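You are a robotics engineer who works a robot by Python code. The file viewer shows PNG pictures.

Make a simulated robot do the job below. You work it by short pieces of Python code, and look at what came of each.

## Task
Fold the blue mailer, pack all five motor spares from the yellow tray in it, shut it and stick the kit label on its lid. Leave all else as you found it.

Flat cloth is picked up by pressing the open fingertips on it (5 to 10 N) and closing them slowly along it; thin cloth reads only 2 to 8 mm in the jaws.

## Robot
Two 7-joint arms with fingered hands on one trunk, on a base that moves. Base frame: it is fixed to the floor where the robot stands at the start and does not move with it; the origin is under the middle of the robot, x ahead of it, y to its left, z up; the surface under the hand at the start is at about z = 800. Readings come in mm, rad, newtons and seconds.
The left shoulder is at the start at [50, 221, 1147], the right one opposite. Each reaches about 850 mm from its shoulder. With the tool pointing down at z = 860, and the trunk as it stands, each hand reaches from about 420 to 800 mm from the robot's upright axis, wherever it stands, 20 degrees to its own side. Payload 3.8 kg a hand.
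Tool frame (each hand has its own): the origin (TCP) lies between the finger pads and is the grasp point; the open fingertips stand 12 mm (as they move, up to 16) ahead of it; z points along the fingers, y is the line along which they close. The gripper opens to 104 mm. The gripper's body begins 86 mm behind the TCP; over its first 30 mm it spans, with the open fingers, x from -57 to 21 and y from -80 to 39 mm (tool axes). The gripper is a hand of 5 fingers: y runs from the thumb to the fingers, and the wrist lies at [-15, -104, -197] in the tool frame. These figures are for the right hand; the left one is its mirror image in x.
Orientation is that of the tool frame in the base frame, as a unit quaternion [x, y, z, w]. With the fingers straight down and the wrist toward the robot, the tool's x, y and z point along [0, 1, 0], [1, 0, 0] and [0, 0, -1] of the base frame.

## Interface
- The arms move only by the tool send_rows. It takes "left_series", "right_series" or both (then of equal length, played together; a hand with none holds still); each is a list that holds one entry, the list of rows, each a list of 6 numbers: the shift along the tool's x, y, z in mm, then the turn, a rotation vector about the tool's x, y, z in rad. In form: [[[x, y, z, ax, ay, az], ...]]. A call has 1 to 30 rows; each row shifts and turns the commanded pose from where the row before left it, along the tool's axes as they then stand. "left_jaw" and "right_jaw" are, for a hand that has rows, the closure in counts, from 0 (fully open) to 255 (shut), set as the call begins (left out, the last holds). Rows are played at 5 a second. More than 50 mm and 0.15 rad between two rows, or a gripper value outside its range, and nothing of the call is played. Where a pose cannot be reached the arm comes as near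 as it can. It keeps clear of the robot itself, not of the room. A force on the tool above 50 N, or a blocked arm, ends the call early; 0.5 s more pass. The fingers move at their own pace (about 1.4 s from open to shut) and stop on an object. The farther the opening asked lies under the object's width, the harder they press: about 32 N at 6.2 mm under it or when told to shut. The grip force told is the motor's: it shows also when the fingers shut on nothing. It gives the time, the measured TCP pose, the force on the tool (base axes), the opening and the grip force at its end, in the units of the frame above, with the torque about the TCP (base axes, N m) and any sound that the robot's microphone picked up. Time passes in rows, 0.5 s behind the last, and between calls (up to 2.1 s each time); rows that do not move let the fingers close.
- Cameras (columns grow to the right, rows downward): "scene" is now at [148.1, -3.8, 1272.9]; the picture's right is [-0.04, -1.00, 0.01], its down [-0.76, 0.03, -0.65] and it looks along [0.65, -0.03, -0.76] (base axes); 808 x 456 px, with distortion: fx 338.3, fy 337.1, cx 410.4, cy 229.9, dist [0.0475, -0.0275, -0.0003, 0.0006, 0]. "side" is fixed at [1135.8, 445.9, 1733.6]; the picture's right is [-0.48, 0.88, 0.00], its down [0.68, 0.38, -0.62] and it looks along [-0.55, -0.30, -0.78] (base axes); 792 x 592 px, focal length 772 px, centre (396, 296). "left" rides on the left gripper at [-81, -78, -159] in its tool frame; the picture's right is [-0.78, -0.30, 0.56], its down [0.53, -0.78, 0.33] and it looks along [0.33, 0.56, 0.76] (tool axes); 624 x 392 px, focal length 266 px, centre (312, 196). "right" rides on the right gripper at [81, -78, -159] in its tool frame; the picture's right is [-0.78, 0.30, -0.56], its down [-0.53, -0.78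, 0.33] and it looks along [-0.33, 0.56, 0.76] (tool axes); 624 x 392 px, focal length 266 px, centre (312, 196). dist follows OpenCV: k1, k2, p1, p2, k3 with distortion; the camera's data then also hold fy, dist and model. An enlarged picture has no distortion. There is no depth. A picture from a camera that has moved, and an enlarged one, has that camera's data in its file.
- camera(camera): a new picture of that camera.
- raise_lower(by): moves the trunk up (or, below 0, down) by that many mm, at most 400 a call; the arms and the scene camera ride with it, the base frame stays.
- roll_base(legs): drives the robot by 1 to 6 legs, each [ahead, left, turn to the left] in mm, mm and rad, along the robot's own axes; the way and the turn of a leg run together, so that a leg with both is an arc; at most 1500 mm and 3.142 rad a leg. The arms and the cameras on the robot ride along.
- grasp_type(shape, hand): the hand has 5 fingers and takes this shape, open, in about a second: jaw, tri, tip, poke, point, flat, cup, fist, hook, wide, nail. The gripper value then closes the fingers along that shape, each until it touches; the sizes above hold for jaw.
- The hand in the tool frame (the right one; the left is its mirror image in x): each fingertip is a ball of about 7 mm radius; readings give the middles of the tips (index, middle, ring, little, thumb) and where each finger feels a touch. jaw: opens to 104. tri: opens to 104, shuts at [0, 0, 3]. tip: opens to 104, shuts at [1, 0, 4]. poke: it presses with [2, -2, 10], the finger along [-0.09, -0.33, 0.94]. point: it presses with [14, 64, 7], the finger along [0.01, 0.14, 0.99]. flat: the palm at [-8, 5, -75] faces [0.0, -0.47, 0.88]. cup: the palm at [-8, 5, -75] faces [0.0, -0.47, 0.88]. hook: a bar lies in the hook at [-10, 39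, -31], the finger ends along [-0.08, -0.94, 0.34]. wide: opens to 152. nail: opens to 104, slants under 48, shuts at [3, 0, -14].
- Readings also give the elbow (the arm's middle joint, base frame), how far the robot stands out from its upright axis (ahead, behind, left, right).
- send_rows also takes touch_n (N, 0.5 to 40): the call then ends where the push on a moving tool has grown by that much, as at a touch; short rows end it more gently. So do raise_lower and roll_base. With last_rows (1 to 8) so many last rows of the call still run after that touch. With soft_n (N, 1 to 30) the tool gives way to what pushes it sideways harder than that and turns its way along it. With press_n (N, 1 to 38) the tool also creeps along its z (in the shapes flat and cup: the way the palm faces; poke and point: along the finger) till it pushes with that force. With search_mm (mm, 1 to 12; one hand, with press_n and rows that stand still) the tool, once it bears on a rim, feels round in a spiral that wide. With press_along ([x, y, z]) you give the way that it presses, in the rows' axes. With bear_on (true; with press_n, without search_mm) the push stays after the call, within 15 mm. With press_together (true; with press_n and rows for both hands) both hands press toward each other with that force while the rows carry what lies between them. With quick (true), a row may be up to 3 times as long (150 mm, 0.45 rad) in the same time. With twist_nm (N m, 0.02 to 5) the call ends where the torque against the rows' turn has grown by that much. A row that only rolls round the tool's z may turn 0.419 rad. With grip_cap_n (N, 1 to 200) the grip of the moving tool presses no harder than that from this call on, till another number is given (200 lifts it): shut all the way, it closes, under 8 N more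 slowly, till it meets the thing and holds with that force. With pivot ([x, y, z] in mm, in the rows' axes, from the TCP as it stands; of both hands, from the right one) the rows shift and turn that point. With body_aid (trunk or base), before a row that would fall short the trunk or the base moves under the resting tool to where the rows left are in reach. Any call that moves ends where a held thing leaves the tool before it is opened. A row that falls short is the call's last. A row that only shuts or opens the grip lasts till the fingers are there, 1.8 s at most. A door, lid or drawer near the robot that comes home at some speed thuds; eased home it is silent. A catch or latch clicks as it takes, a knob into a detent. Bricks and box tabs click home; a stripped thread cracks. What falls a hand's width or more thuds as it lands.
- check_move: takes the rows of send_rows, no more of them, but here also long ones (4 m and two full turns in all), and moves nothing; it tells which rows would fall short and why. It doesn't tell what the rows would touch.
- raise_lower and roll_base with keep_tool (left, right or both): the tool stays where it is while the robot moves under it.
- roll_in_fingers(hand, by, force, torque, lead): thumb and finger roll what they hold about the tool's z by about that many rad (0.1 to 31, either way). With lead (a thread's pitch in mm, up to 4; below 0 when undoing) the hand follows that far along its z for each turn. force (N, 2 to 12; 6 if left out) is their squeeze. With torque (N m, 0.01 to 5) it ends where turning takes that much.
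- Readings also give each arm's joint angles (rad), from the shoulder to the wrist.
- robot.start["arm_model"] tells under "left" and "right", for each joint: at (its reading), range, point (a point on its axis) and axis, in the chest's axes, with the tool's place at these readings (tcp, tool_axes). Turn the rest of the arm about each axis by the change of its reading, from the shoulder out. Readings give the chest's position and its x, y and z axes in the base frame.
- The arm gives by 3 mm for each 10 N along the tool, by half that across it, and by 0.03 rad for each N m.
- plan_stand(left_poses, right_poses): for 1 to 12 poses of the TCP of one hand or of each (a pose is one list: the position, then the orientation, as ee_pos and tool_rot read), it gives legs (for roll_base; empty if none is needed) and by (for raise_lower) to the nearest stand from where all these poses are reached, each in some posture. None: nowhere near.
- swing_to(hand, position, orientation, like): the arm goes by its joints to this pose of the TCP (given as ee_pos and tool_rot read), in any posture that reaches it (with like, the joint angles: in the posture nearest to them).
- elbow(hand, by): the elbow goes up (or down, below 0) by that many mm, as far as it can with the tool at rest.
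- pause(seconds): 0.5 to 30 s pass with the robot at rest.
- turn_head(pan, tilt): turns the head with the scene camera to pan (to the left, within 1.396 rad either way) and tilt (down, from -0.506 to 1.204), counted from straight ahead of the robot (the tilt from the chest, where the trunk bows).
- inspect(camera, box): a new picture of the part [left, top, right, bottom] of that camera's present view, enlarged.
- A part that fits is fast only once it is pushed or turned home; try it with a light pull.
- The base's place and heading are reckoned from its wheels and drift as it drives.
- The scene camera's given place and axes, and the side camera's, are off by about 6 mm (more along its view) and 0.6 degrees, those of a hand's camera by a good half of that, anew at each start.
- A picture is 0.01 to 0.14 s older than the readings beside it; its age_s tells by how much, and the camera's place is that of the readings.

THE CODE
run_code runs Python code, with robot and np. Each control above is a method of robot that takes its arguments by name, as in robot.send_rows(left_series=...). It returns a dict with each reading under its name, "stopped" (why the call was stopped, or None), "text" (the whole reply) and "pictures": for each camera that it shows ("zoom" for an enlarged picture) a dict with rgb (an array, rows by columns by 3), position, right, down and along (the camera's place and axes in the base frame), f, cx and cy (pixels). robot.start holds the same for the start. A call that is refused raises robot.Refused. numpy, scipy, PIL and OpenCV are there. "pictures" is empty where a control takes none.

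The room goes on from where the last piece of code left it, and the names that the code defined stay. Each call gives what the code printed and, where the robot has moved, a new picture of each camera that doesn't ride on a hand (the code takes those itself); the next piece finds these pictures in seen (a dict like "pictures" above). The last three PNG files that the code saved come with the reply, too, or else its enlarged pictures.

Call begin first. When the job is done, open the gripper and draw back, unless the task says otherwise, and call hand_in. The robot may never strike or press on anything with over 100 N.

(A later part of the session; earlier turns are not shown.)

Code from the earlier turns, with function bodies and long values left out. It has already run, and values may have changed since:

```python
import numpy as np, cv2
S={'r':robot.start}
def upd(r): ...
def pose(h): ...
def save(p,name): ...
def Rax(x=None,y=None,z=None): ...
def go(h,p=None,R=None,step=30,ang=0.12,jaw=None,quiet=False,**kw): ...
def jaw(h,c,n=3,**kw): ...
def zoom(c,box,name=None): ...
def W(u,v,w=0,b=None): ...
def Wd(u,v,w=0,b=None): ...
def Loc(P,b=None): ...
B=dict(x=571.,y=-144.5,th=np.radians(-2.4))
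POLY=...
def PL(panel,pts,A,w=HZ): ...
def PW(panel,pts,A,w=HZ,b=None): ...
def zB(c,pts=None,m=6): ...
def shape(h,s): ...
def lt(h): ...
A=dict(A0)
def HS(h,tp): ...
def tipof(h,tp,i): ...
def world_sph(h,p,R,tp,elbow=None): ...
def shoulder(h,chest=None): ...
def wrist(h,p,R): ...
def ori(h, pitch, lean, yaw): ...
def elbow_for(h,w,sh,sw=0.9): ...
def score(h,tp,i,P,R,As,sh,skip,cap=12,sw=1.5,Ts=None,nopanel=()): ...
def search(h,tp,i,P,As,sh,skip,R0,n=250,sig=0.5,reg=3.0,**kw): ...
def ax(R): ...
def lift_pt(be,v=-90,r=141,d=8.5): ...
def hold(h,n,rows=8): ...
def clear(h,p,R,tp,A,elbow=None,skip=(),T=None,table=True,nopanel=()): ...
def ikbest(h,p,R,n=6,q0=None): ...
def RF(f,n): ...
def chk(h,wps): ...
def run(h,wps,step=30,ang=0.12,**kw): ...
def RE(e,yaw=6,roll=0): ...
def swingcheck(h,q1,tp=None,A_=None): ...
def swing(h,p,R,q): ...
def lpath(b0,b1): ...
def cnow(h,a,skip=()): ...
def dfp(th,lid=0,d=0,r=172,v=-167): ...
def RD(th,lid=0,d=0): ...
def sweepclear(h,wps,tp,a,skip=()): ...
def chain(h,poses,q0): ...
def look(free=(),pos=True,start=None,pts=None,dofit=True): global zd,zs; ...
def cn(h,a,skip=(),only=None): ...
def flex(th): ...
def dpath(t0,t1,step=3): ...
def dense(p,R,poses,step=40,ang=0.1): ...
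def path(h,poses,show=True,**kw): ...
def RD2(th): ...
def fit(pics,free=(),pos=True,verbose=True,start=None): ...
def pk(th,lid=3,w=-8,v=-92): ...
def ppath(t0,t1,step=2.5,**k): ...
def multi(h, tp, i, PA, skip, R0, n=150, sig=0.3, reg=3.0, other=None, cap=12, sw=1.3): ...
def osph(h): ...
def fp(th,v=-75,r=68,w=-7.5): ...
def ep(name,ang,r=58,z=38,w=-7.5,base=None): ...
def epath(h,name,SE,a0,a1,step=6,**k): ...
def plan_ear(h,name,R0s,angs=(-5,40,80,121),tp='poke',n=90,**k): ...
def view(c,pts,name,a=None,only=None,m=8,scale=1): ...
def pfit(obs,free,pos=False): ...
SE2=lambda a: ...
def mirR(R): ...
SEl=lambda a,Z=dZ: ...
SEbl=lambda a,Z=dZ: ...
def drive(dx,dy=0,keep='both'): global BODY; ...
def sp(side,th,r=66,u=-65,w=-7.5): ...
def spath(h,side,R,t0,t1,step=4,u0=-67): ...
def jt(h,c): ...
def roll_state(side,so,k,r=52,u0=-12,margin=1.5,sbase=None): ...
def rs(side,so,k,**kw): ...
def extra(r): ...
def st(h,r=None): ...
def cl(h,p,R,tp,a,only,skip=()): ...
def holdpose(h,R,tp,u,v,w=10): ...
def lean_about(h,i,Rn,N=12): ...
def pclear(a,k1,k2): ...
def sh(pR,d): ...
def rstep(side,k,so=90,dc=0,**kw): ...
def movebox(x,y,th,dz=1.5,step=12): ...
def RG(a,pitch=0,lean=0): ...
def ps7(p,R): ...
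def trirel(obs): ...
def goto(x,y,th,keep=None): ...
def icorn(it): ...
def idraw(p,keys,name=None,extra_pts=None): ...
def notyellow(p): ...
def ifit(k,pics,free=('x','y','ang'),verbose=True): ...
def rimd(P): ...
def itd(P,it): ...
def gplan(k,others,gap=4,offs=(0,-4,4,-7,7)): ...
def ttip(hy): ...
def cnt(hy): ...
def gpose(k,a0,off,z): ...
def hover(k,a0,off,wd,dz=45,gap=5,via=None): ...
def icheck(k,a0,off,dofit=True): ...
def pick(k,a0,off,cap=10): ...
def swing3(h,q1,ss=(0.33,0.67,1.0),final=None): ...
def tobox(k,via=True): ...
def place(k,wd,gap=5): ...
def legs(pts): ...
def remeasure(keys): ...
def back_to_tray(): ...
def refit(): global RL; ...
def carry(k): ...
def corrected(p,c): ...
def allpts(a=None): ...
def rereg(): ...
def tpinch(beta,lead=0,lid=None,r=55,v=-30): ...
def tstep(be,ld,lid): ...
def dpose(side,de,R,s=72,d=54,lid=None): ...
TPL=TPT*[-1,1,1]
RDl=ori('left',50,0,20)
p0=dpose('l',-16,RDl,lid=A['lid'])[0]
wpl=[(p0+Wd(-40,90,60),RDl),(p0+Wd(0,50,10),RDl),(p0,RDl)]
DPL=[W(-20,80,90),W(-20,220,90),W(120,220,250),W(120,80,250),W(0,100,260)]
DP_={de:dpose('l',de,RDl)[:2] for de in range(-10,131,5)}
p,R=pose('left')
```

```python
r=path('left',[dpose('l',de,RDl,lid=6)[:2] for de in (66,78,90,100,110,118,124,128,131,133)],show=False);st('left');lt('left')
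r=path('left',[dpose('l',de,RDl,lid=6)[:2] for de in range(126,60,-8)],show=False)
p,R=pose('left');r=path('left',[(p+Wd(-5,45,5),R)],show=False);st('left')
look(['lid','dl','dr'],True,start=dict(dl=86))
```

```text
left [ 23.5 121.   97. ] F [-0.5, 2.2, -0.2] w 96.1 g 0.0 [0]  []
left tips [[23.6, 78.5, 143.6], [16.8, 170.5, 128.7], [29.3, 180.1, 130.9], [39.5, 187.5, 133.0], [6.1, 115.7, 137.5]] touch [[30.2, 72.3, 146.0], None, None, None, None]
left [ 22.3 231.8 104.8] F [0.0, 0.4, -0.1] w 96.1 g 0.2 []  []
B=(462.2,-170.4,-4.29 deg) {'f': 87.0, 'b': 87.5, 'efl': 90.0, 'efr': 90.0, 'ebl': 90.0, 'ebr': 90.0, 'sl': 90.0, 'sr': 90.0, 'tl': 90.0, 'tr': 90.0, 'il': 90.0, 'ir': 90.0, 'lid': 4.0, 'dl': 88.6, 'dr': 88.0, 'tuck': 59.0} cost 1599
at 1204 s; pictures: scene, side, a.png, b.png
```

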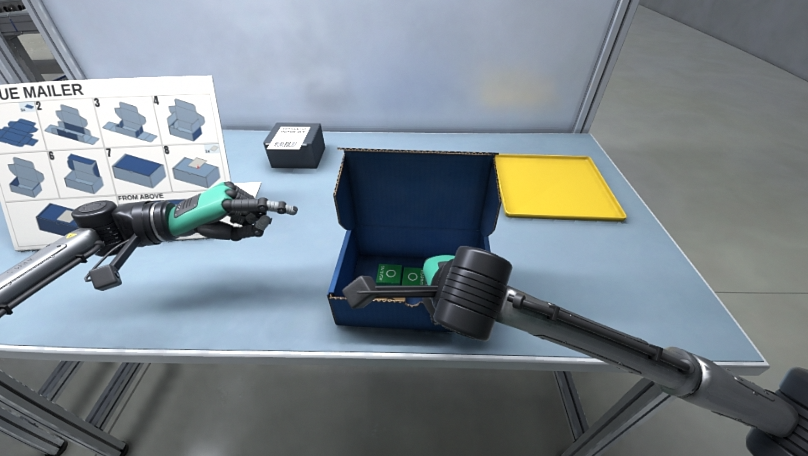

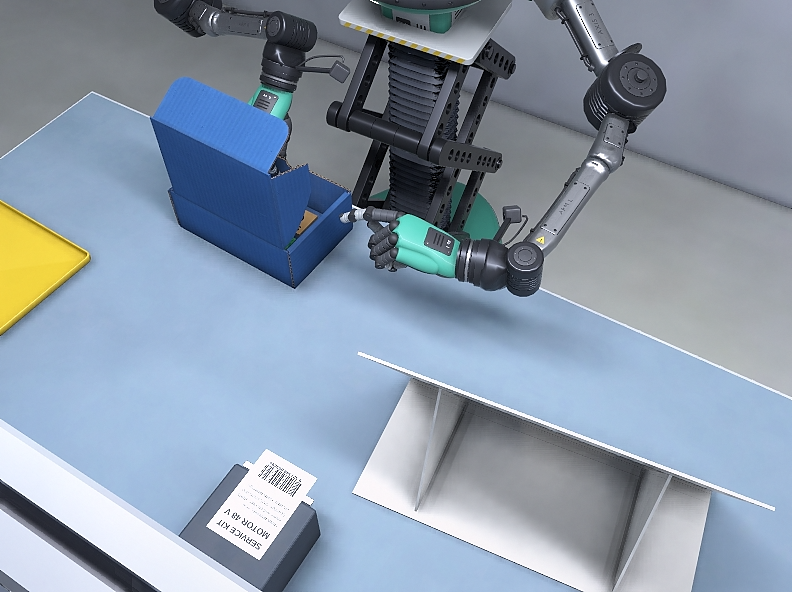

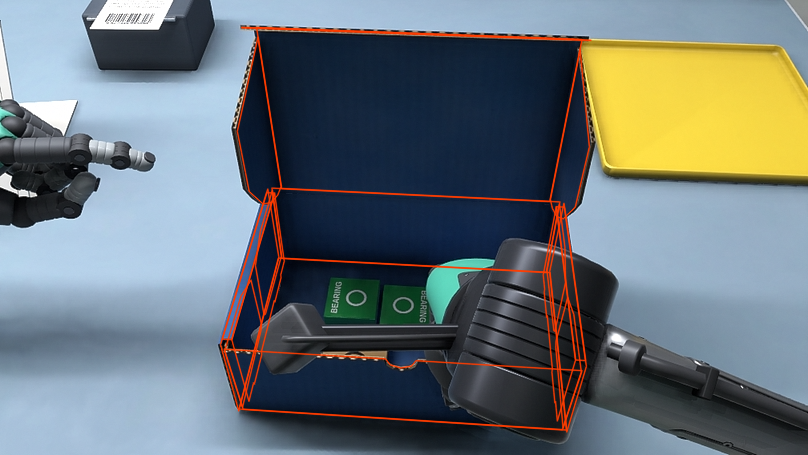

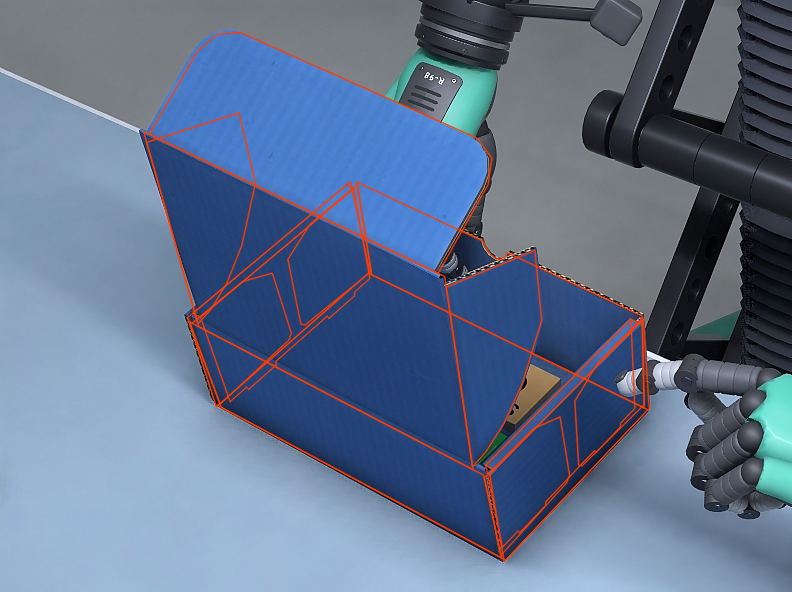

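```python
p,R=pose('right')
r=path('right',[(p+[0,0,2.5],R)],show=False);r=jaw('right',165,4)
p,R=pose('right');r=path('right',[(p+[0,0,55],R),(p+[-25,0,80],R)],show=False);st('right')
p,R=pose('left');r=path('left',[(p+Wd(-10,20,40),ori('left',20,0,10))],show=False);shape('left','jaw');r=jaw('left',255,4,grip_cap_n=30)
def strad(phi,beta,r=48,sf=112,v=35,phimax=60,bo=None):
    def pts(phi,beta):
        a=dict(A,lid=180-phi-A['b'],tuck=beta)
        return PW('tuck',[(307.5+r,v)],a,w=-7.5)[0],PW('lid',[(157.5+sf,v)],a,w=-7.5)[0],a
    T,F,a=pts(phi,beta);T2,F2,_=pts(phi,beta) if phi<=phimax else pts(phimax,bo or 74)
    y=F2-T2;hy=np.linalg.norm(y)/2;x=Wd(0,1,0);R=Rax(x=x,y=y);c=(59.2-hy)/0.204
    tp=jt('right',c);return T-R.apply(tp[4]),R,c,a,tp
ST=[(88,60),(80,72),(70,76),(60,74),(50,72),(40,70),(33,80),(31,92),(29,101),(25,100)]
for ph,be in ST:
    p,R,c,a,tp=strad(ph,be)
    print(ph,be,Loc(p).round(),round(c),round(np.linalg.norm(wrist('right',p,R)-(shoulder('right')+[57,-41,0]))),cl('right',p,R,tp,a,['lid','tuck'],('t0','t1','t2','t4')),cl('right',p,R,tp,a,['f']),'tip',PL('tuck',[(382.5,0)],a)[0][[0,2]].round(1))
tpc=jt('left',255)
for pitch,lean,yaw in((0,-12,0),(0,-5,0),(15,-8,0),(25,0,-8),(0,0,-10)):
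    R=ori('left',pitch,lean,yaw);p=W(87,50,35)-R.apply(tpc[0]);a=dict(A,lid=55)
    print((pitch,lean,yaw),cl('left',p,R,tpc,a,['b','sl','tl'],('t0',)),cl('left',p,R,tpc,a,['lid']),cl('left',p,R,tpc,a,['b']),round(np.linalg.norm(wrist('left',p,R)-(shoulder('left')+[57,-41,0]))))
```

```text
right [-103.1  -39.9  129.3] F [-0.1, 0.1, -0.2] w 38.4 g 0.1 []  []
88 60 [ 76.  35. 252.] 95 537 (21.1, 'tuck', 'th') (205.7, 'f', 't4') tip [  8.6 267.5]
80 72 [ 47.  35. 235.] 95 510 (24.2, 'tuck', 'th') (176.2, 'f', 't4') tip [-20.3 240.6]
70 76 [ 19.  35. 217.] 95 486 (21.0, 'lid', 't3') (147.6, 'f', 't4') tip [-45.9 215.5]
60 74 [ -4.  35. 199.] 95 465 (14.4, 'lid', 't3') (122.8, 'f', 't4') tip [-67.7 194.2]
50 72 [-23.  35. 183.] 93 424 (14.7, 'lid', 't3') (97.1, 'f', 't4') tip [-85.9 169.2]
40 70 [-40.  35. 164.] 92 390 (14.9, 'lid', 't3') (70.7, 'f', 't4') tip [-99.8 141.3]
33 80 [-47.  35. 146.] 100 363 (13.7, 'lid', 't3') (43.4, 'f', 't4') tip [-96.9 109.3]
31 92 [-46.  35. 138.] 111 355 (12.0, 'lid', 't3') (30.2, 'f', 't4') tip [-84.9  94.1]
29 101 [-44.  35. 131.] 121 354 (10.7, 'lid', 't3') (21.0, 'f', 't4') tip [-74.3  83.8]
25 100 [-48.  35. 122.] 120 355 (10.9, 'lid', 't3') (10.2, 'f', 't4') tip [-75.3  73.4]
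(0, -12, 0) (-0.7, 'b', 'f0') (2.7, 'lid', 'f0') (-0.7, 'b', 'f0') 582
(0, -5, 0) (-3.0, 'b', 'f0') (-3.0, 'lid', 'f0') (-3.0, 'b', 'f0') 557
(15, -8, 0) (-1.0, 'b', 'f0') (0.6, 'lid', 'f0') (-1.0, 'b', 'f0') 574
(25, 0, -8) (-7.3, 'b', 'f0') (-5.2, 'lid', 'f0') (-7.3, 'b', 'f0') 586
(0, 0, -10) (-11.0, 'b', 'f0') (-10.8, 'lid', 'f0') (-11.0, 'b', 'f0') 558
at 1215 s; pictures: scene, side
```

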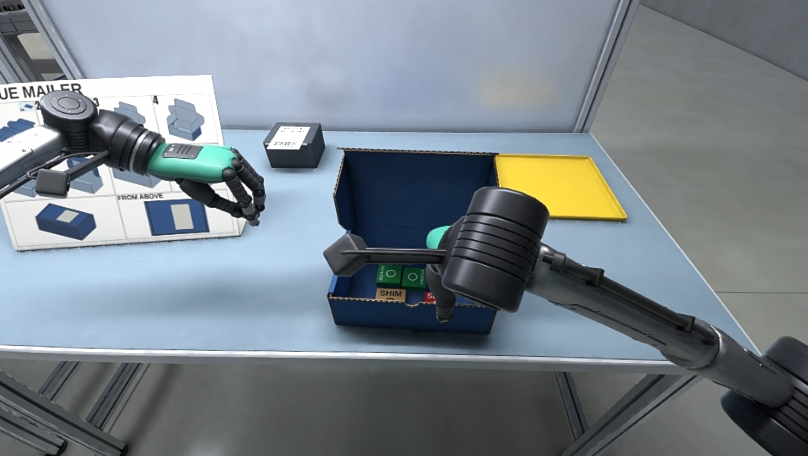

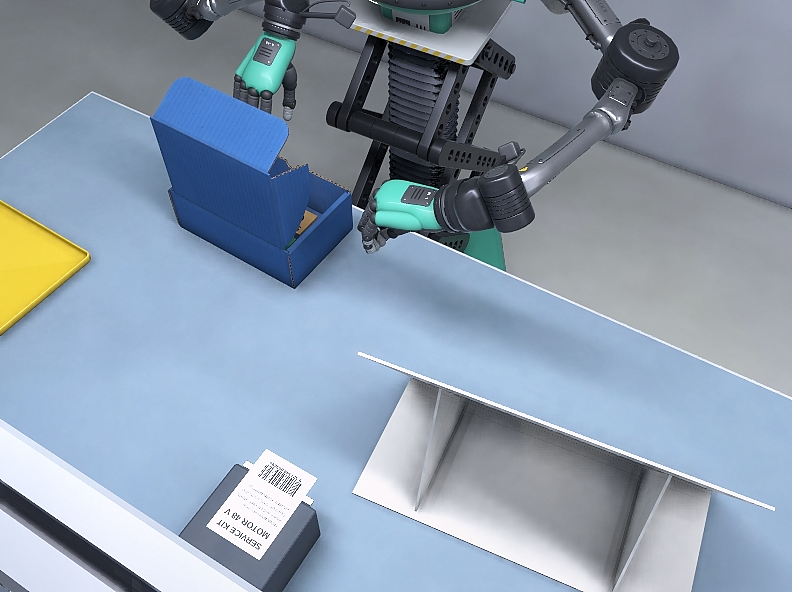

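```python
p,R,c,a,tp=strad(88,60)
wps=[(W(-115,-10,250),RG(-4)),(W(-70,25,335),RG(-4)),(p+[0,0,55],R)]
print(sweepclear('right',wps,jt('right',95),A))
if chk('right',wps):
    r=path('right',wps[:1],show=False);r=path('right',wps[1:],show=False,right_jaw=95);st('right')
    goto(7,-205,S['r']['robot x, y, heading'][2],keep='both');r=upd(robot.turn_head(pan=0.1,tilt=0.75))
    look(['lid','tuck'],True)
    chk('right',[strad(*x)[:2] for x in ST]);print(S['r']['right_joint angles'],S['r']['left_joint angles'])
```

```text
(39.1, 'tuck', 't1', [-15.0, 29.0, 325.0])
every row is in reach
right [ 76.4  35.6 305.8] F [0.0, -0.6, -0.1] w 63.2 g 0.0 []  []
base [10.9, -207.1, 0.015] None
B=(462.6,-170.8,-4.69 deg) {'f': 87.0, 'b': 87.5, 'efl': 90.0, 'efr': 90.0, 'ebl': 90.0, 'ebr': 90.0, 'sl': 90.0, 'sr': 90.0, 'tl': 90.0, 'tr': 90.0, 'il': 90.0, 'ir': 90.0, 'lid': 4.0, 'dl': 88.6, 'dr': 88.0, 'tuck': 60.6} cost 1937
every row is in reach
[1.941, 0.094, -1.361, 1.162, 1.398, -1.742, 1.127] [1.22, 1.23, -1.114, 1.484, -0.75, 1.302, 1.728]
at 1223 s; pictures: scene, side, a.png, b.png
```

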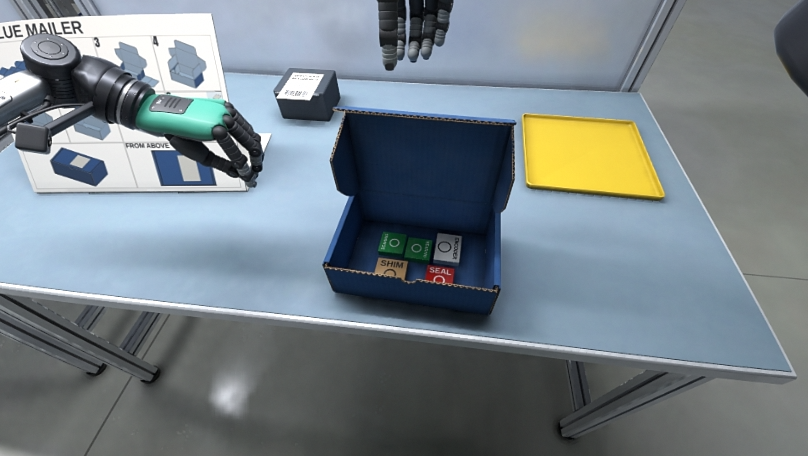

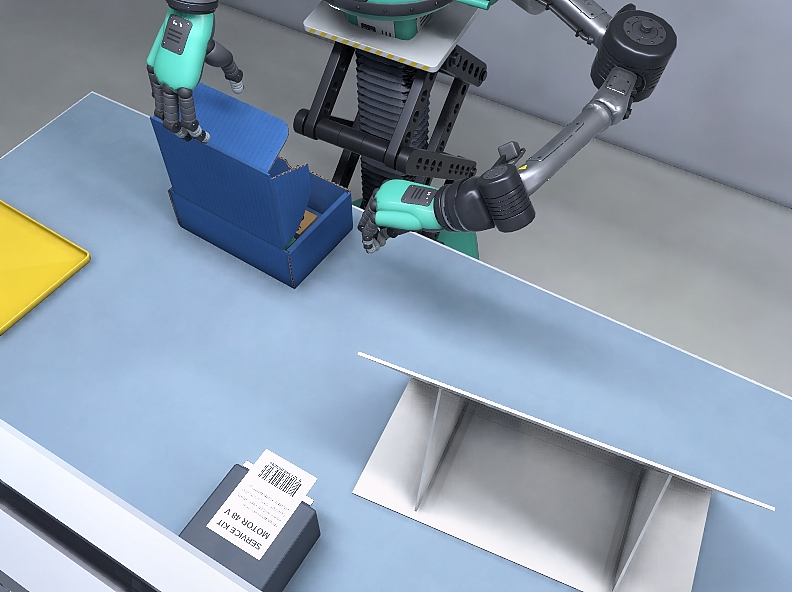

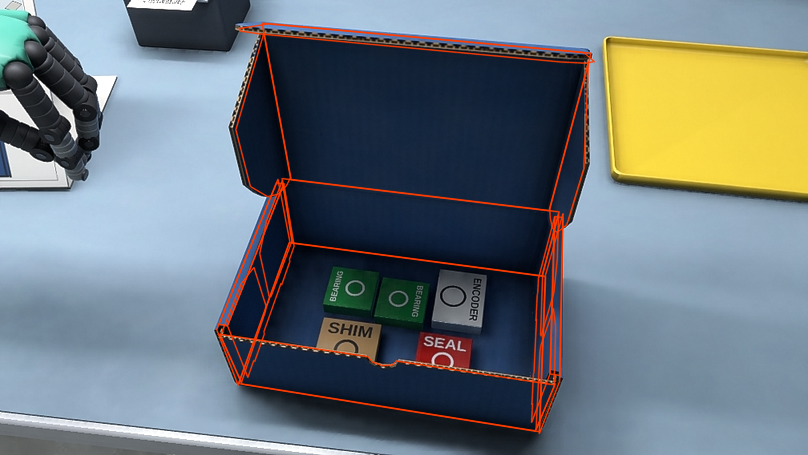

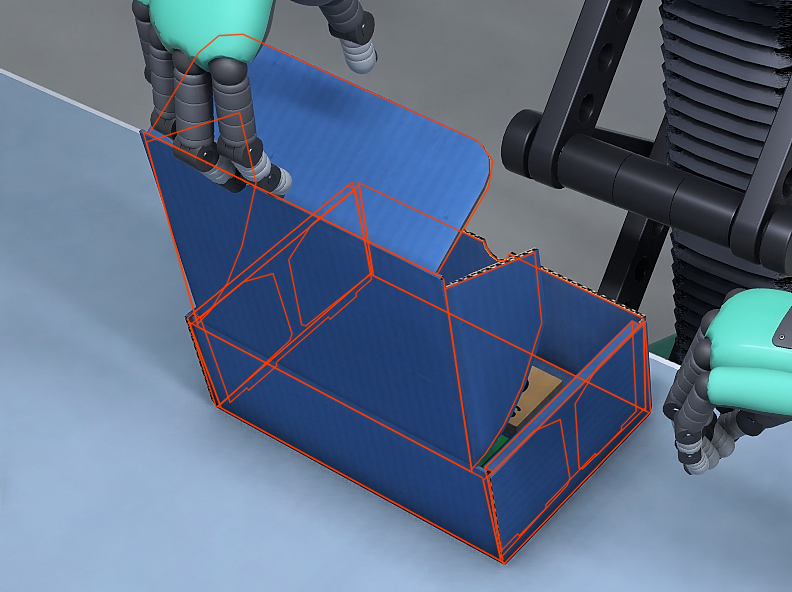

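```python
def cstep(seq,**kw):
    ps=[strad(*x,**kw) for x in seq];r=path('right',[x[:2] for x in ps],show=False,right_jaw=int(ps[-1][2]));print(seq[-1],end=' ');st('right');return r
p,R,c,a,tp=strad(88.5,60);r=go('right',p+[0,0,4],R,step=20,quiet=True)
cstep([(88.5,60),(86,64),(83,68),(80,72)])
cstep([(77,74),(74,75),(71,76),(68,76)]);lt('right')
look(['lid','tuck'],True,start=dict(lid=180-68-A['b'],tuck=76))
```

```text
(80, 72) right [ 48.6  35.5 236.9] F [1.3, -1.1, 1.8] w 63.6 g 0.1 [4]  []
(68, 76) right [ 13.5  34.2 212.5] F [0.6, -0.3, 0.8] w 65.0 g 0.0 [4]  []
right tips [[50.1, 40.3, 196.5], [50.7, 23.7, 196.9], [51.7, 7.2, 200.6], [57.3, -8.1, 211.2], [-25.8, 33.9, 222.6]] touch [None, None, None, None, [-24.2, 34.2, 216.7]]
B=(462.4,-169.8,-4.11 deg) {'f': 87.0, 'b': 87.5, 'efl': 90.0, 'efr': 90.0, 'ebl': 90.0, 'ebr': 90.0, 'sl': 90.0, 'sr': 90.0, 'tl': 90.0, 'tr': 90.0, 'il': 90.0, 'ir': 90.0, 'lid': 27.5, 'dl': 88.6, 'dr': 88.0, 'tuck': 70.0} cost 1508
at 1227 s; pictures: scene, side, a.png, b.png
```

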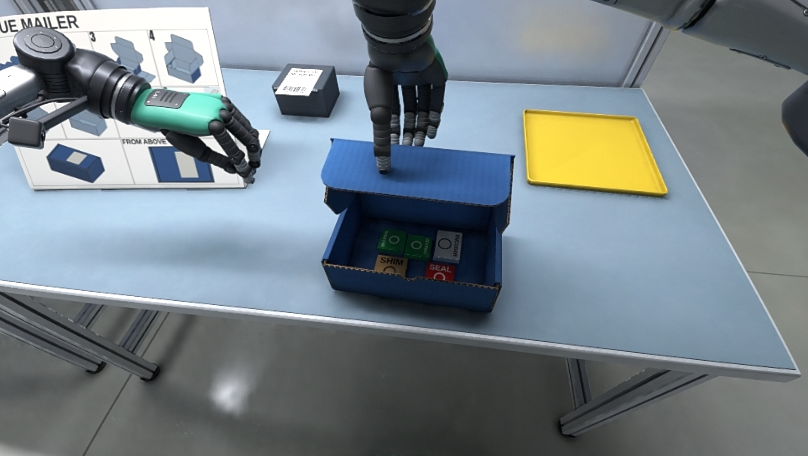

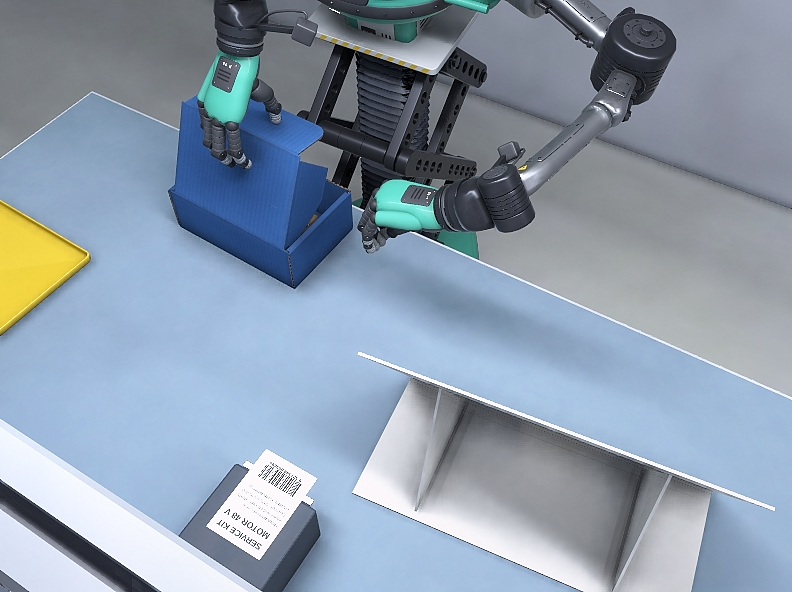

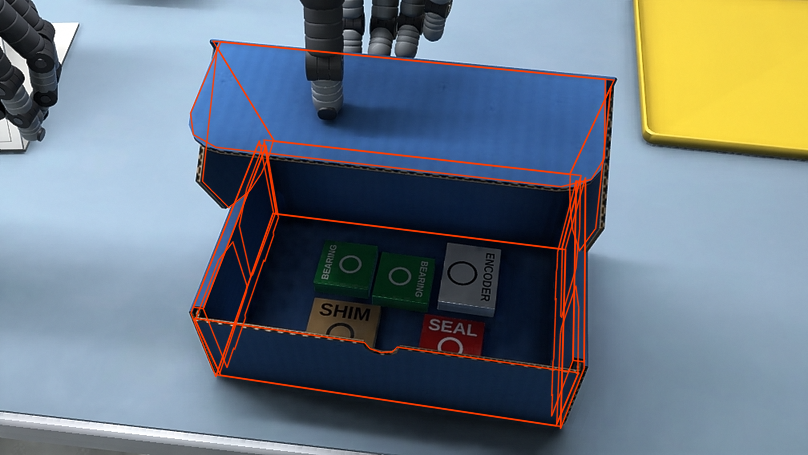

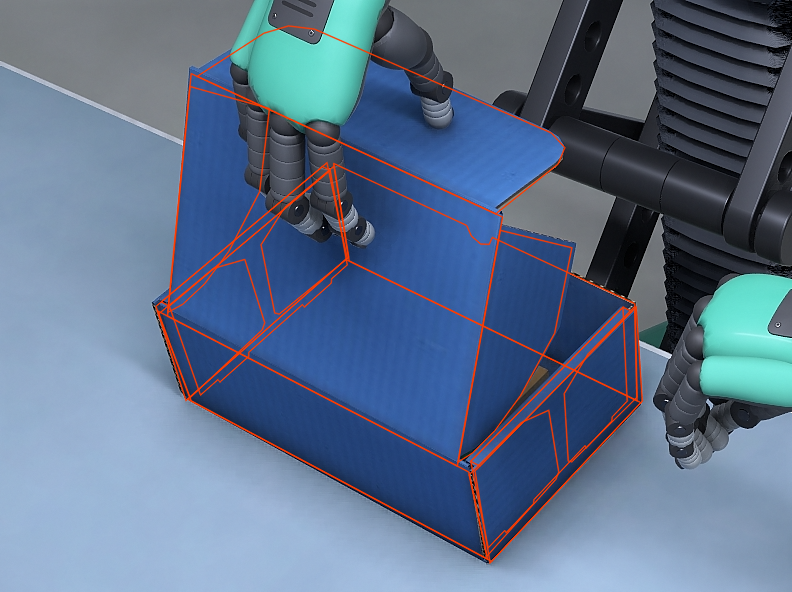

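```python
cstep([(65,75),(62,74),(60,74),(57,73)])
cstep([(54,73),(51,72),(48,72)])
r=cstep([(45,71),(42,70)]);lt('right')
look(['lid','tuck'],True,start=dict(lid=180-42-A['b'],tuck=70));zoom('right',[60,20,480,390],'c.png');
```

```text
(57, 73) right [ -9.8  34.  194.1] F [0.9, 0.2, 2.5] w 69.8 g 4.8 [4]  []
(48, 72) right [-28.1  34.5 179.3] F [0.5, 0.1, 2.7] w 59.5 g 1.7 [0, 1, 4]  []
(42, 70) right [-36.3  36.6 168.4] F [-0.4, -0.1, 2.0] w 66.6 g 0.0 [4]  []
right tips [[4.3, 42.5, 162.1], [3.2, 25.0, 161.8], [-0.0, 9.3, 167.6], [2.7, -4.4, 178.5], [-78.1, 36.8, 167.7]] touch [None, None, None, None, [-74.7, 36.4, 161.1]]
B=(462.4,-170.2,-4.23 deg) {'f': 87.0, 'b': 87.5, 'efl': 90.0, 'efr': 90.0, 'ebl': 90.0, 'ebr': 90.0, 'sl': 90.0, 'sr': 90.0, 'tl': 90.0, 'tr': 90.0, 'il': 90.0, 'ir': 90.0, 'lid': 50.5, 'dl': 88.6, 'dr': 88.0, 'tuck': 68.0} cost 3024
at 1230 s; pictures: scene, side, a.png, b.png, c.png
```

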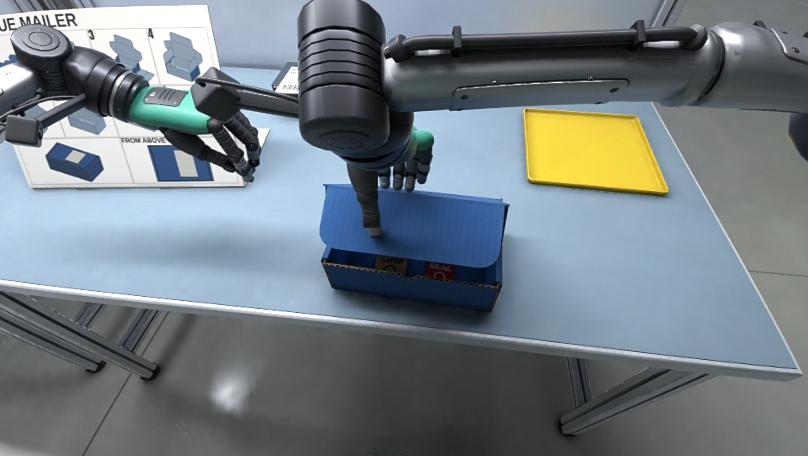

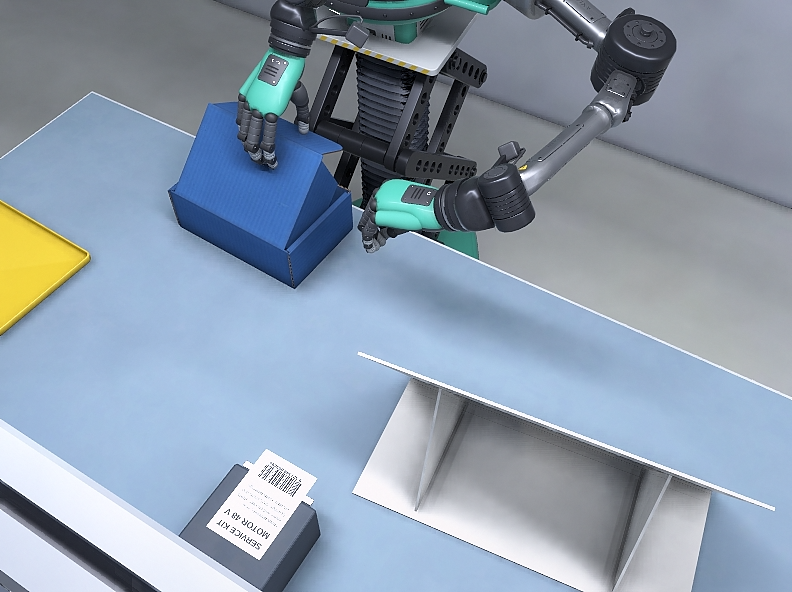

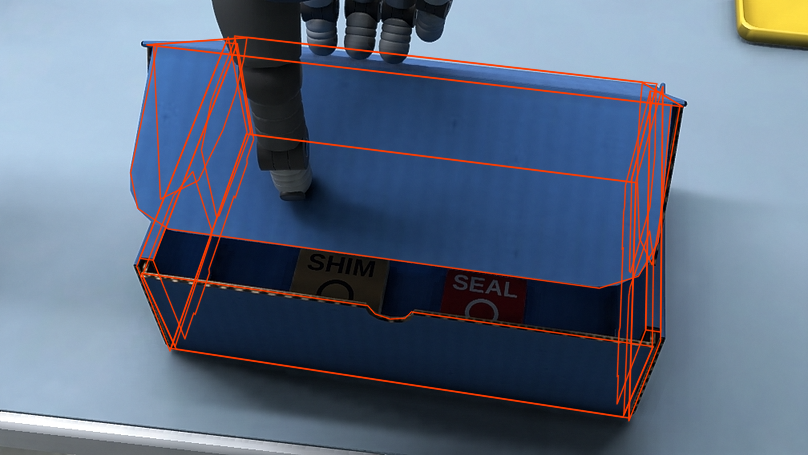

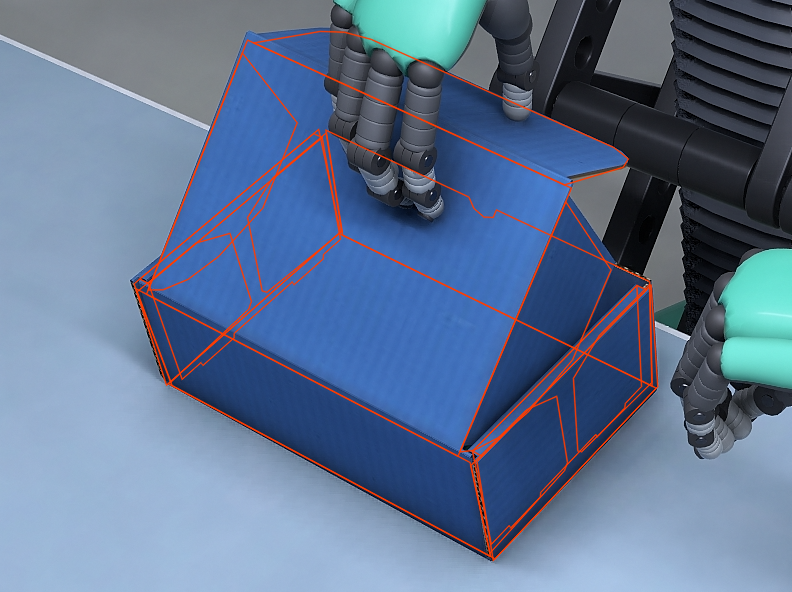

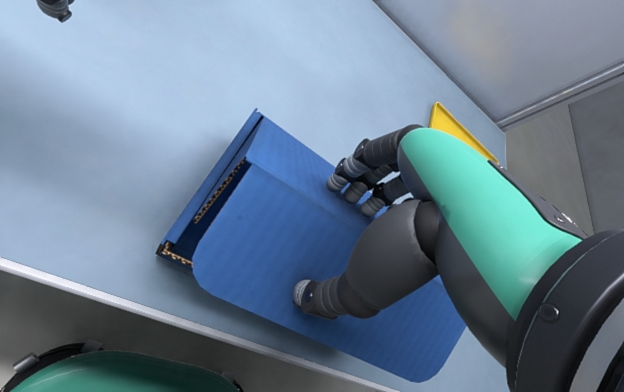

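```python
RBr=ori('left',10,-9,0);tpc=np.array(S['r']['left_fingertips'])
def bp(u,v,w): return (W(u,v,w)-RBr.apply(tpc[0]),RBr)
wps=[bp(70,200,110),bp(112,150,70),bp(108,45,40),bp(92,45,35)]
print(sweepclear('left',wps,tpc,A),[round(np.linalg.norm(wrist('left',*w)-shoulder('left'))) for w in wps],[wrist('left',*w).round() for w in wps])
if chk('left',wps):
    r=path('left',wps,show=False);st('left')
    r=go('left',*bp(87.5,45,35),step=2,quiet=True,touch_n=1.5);st('left');lt('left')
look([],True);zoom('left',[150,60,480,350],'c.png');
```

```text
(4.3, 'b', 'f0', [100.0, 49.0, 37.0]) [574, 606, 593, 578] [array([ 607.,  161., 1083.]), array([ 646.,  108., 1043.]), array([ 634.,    3., 1013.]), array([ 618.,    4., 1008.])]
every row is in reach
left [101.7  49.7  36. ] F [0.1, -0.2, 0.1] w 0.0 g 30.4 []  []
left [94.9 49.1 38.3] F [0.5, -0.3, 0.3] w 0.0 g 30.1 []  []
left tips [[87.7, 47.6, 36.4], [106.9, 47.4, 33.9], [121.4, 46.2, 35.4], [140.0, 46.1, 44.1], [97.4, 41.3, 40.8]] touch None
B=(461.4,-170.6,-4.23 deg) {'f': 87.0, 'b': 87.5, 'efl': 90.0, 'efr': 90.0, 'ebl': 90.0, 'ebr': 90.0, 'sl': 90.0, 'sr': 90.0, 'tl': 90.0, 'tr': 90.0, 'il': 90.0, 'ir': 90.0, 'lid': 50.5, 'dl': 88.6, 'dr': 88.0, 'tuck': 68.0} cost 8923
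at 1234 s; pictures: scene, side, a.png, b.png, c.png
```

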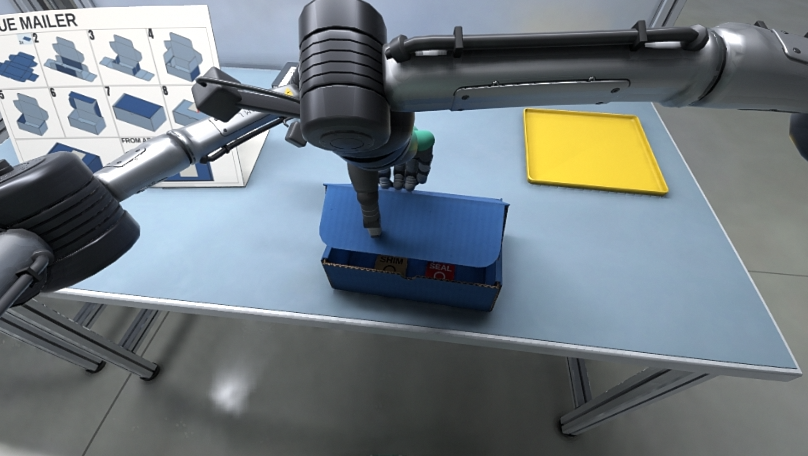

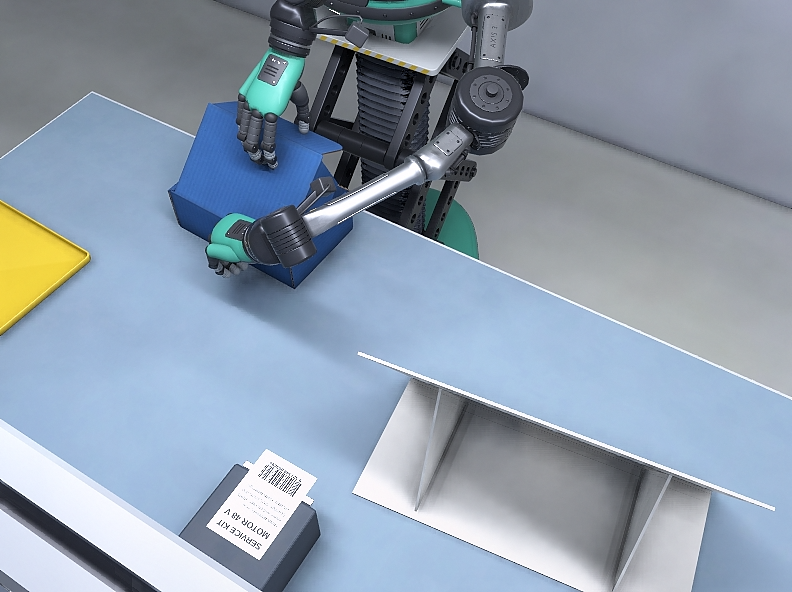

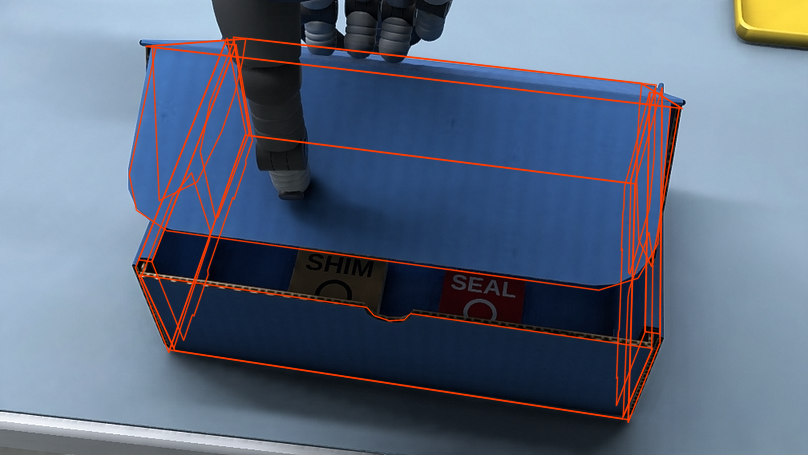

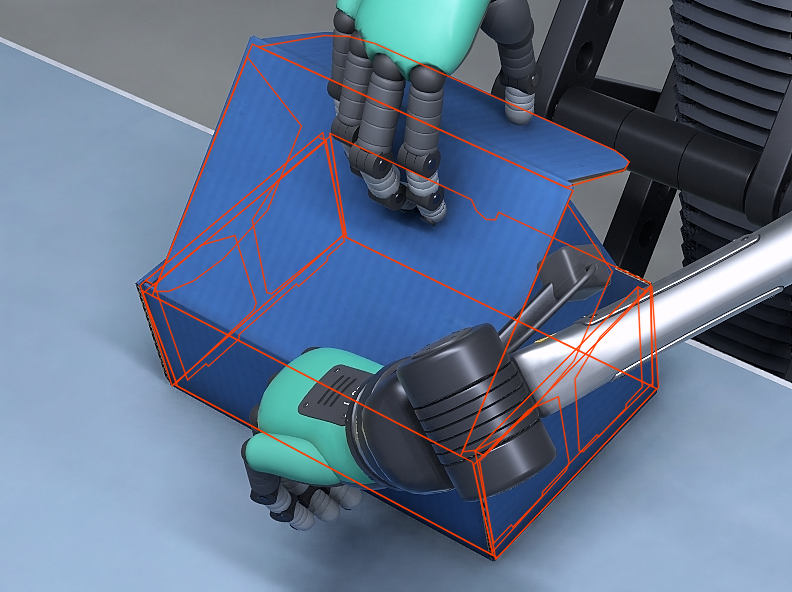

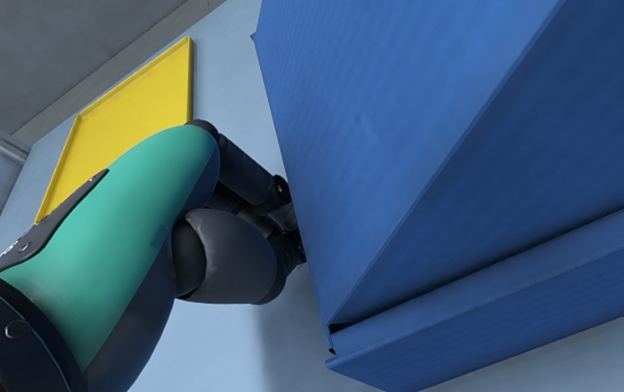

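```python
B.update(x=462.2,y=-170.3)
cstep([(39,72),(36,76),(34,82)]);st('left')
cstep([(33,86),(32,92)]);st('left');lt('right');lt('left')
A.update(lid=180-32-A['b'],tuck=92)
FP=[W(-100,130,60),W(-100,-130,60),W(-30,130,170),W(-30,-130,170),W(-80,130,0),W(-80,-130,0)]
z1=view('scene',FP,'a.png',only=['tuck','f','lid']);z2=view('side',[W(-100,130,60),W(-100,60,60),W(-20,130,170),W(-20,60,170),W(0,130,60)],'b.png',only=['tuck','f','lid','dl','tl']);z3=view('right',[W(-100,130,60),W(-100,-30,60),W(-40,130,170),W(-40,-30,170)],'c.png',only=['tuck','f','lid','dl','tl'])
```

```text
(34, 82) right [-46.   35.6 148.4] F [-1.9, 1.8, 2.2] w 56.8 g 2.2 [0, 1, 2, 4]  []
left [95.  49.2 38.4] F [0.5, -0.1, -0.2] w 0.0 g 30.4 []  []
(32, 92) right [-43.6  34.4 139.5] F [-2.9, 0.4, 2.5] w 59.2 g 0.0 [4]  []
left [95.1 49.2 38.5] F [0.3, 0.4, 0.9] w 0.0 g 30.4 []  []
right tips [[-8.5, 39.8, 148.2], [-7.7, 22.5, 147.7], [-11.1, 8.1, 150.2], [-14.4, -7.5, 161.6], [-79.4, 34.0, 124.0]] touch [None, None, None, None, [-74.4, 34.3, 120.2]]
left tips [[87.9, 47.7, 36.6], [107.1, 47.5, 34.1], [121.6, 46.3, 35.6], [140.2, 46.2, 44.3], [97.6, 41.4, 41.0]] touch None
at 1236 s; pictures: scene, side, a.png, b.png, c.png
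```

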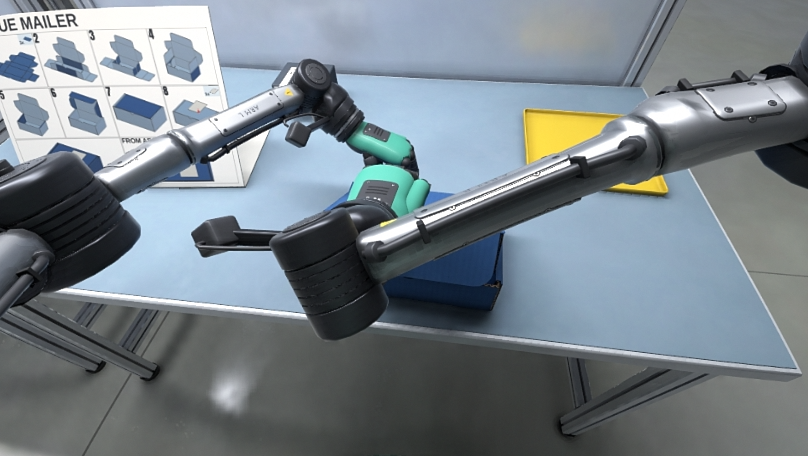

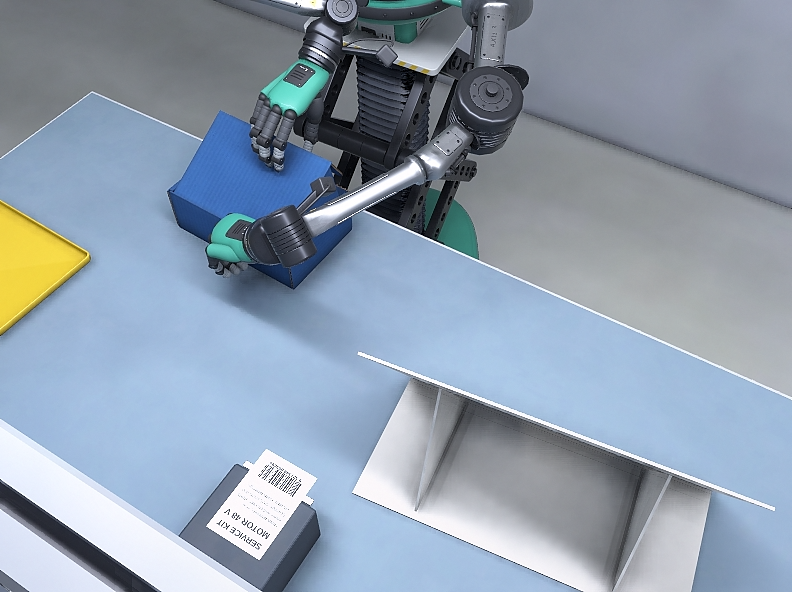

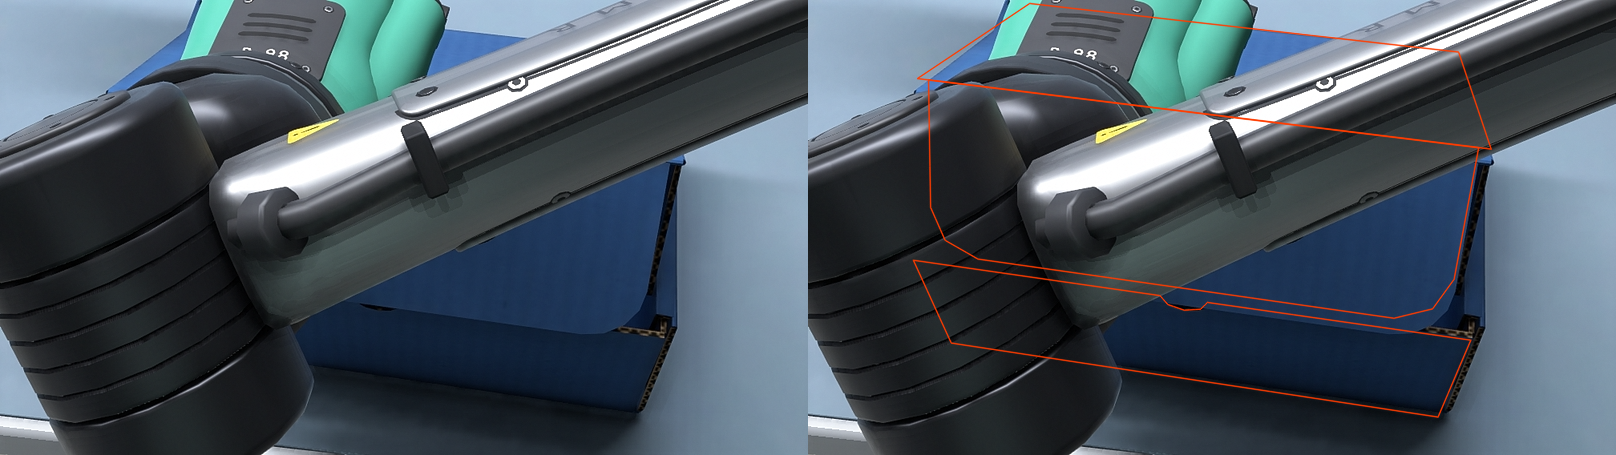

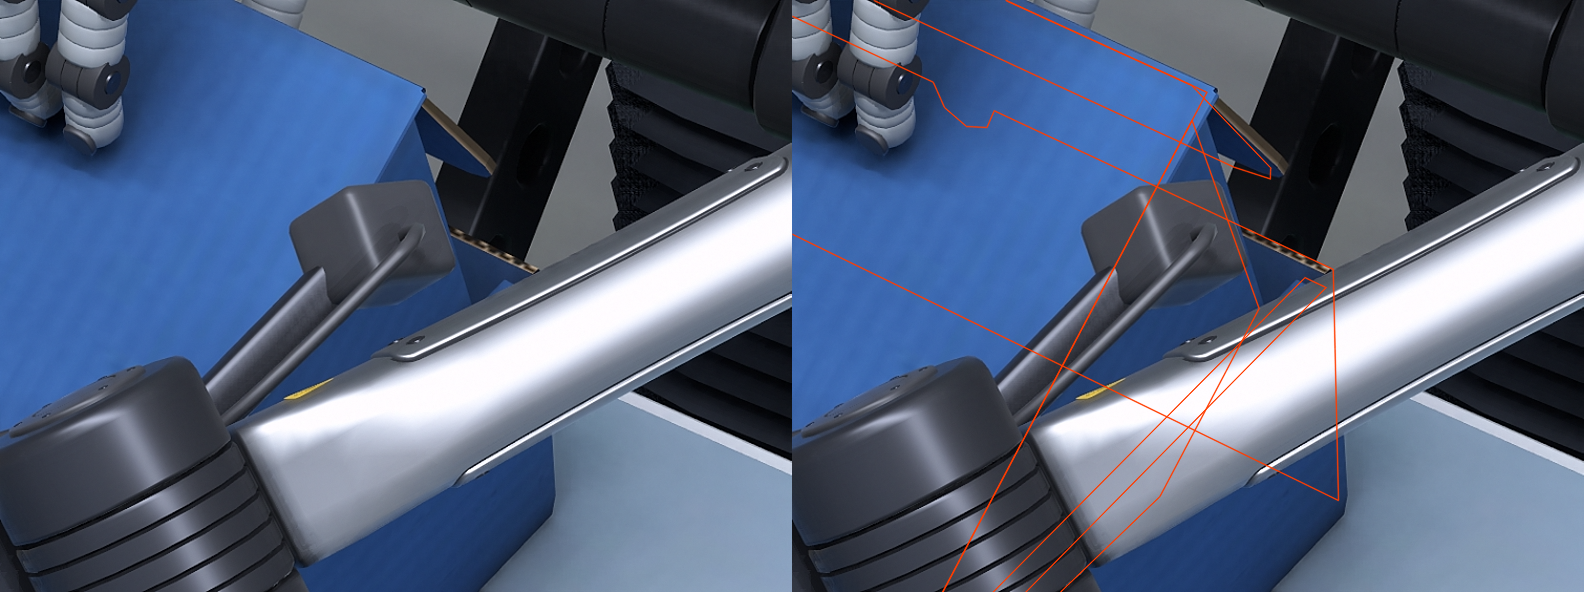

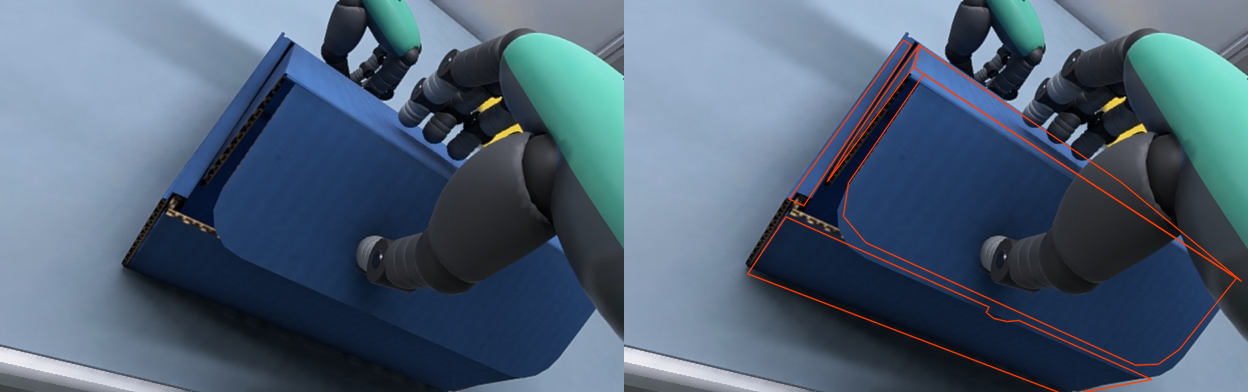

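```python
za=zB('right',[W(-95,125,75),W(-95,60,75),W(-40,125,165),W(-40,60,165),W(-80,125,0)],2);save(za,'a.png')
zb=zB('scene',[W(-95,-125,75),W(-95,-60,75),W(-40,-125,165),W(-40,-60,165),W(-80,-125,0)],2);save(zb,'b.png')
zc=zB('side',[W(-95,125,75),W(-95,70,75),W(-40,125,165),W(-40,70,165)],2);save(zc,'c.png')
print(POLY['f'])
```

```text
[(-76.5, -117.5), (-157, -117.5), (-157, -10), (-150, -7), (-147, 0), (-150, 7), (-157, 10), (-157, 117.5), (-76.5, 117.5)]
at 1236 s; pictures: a.png, b.png, c.png
```

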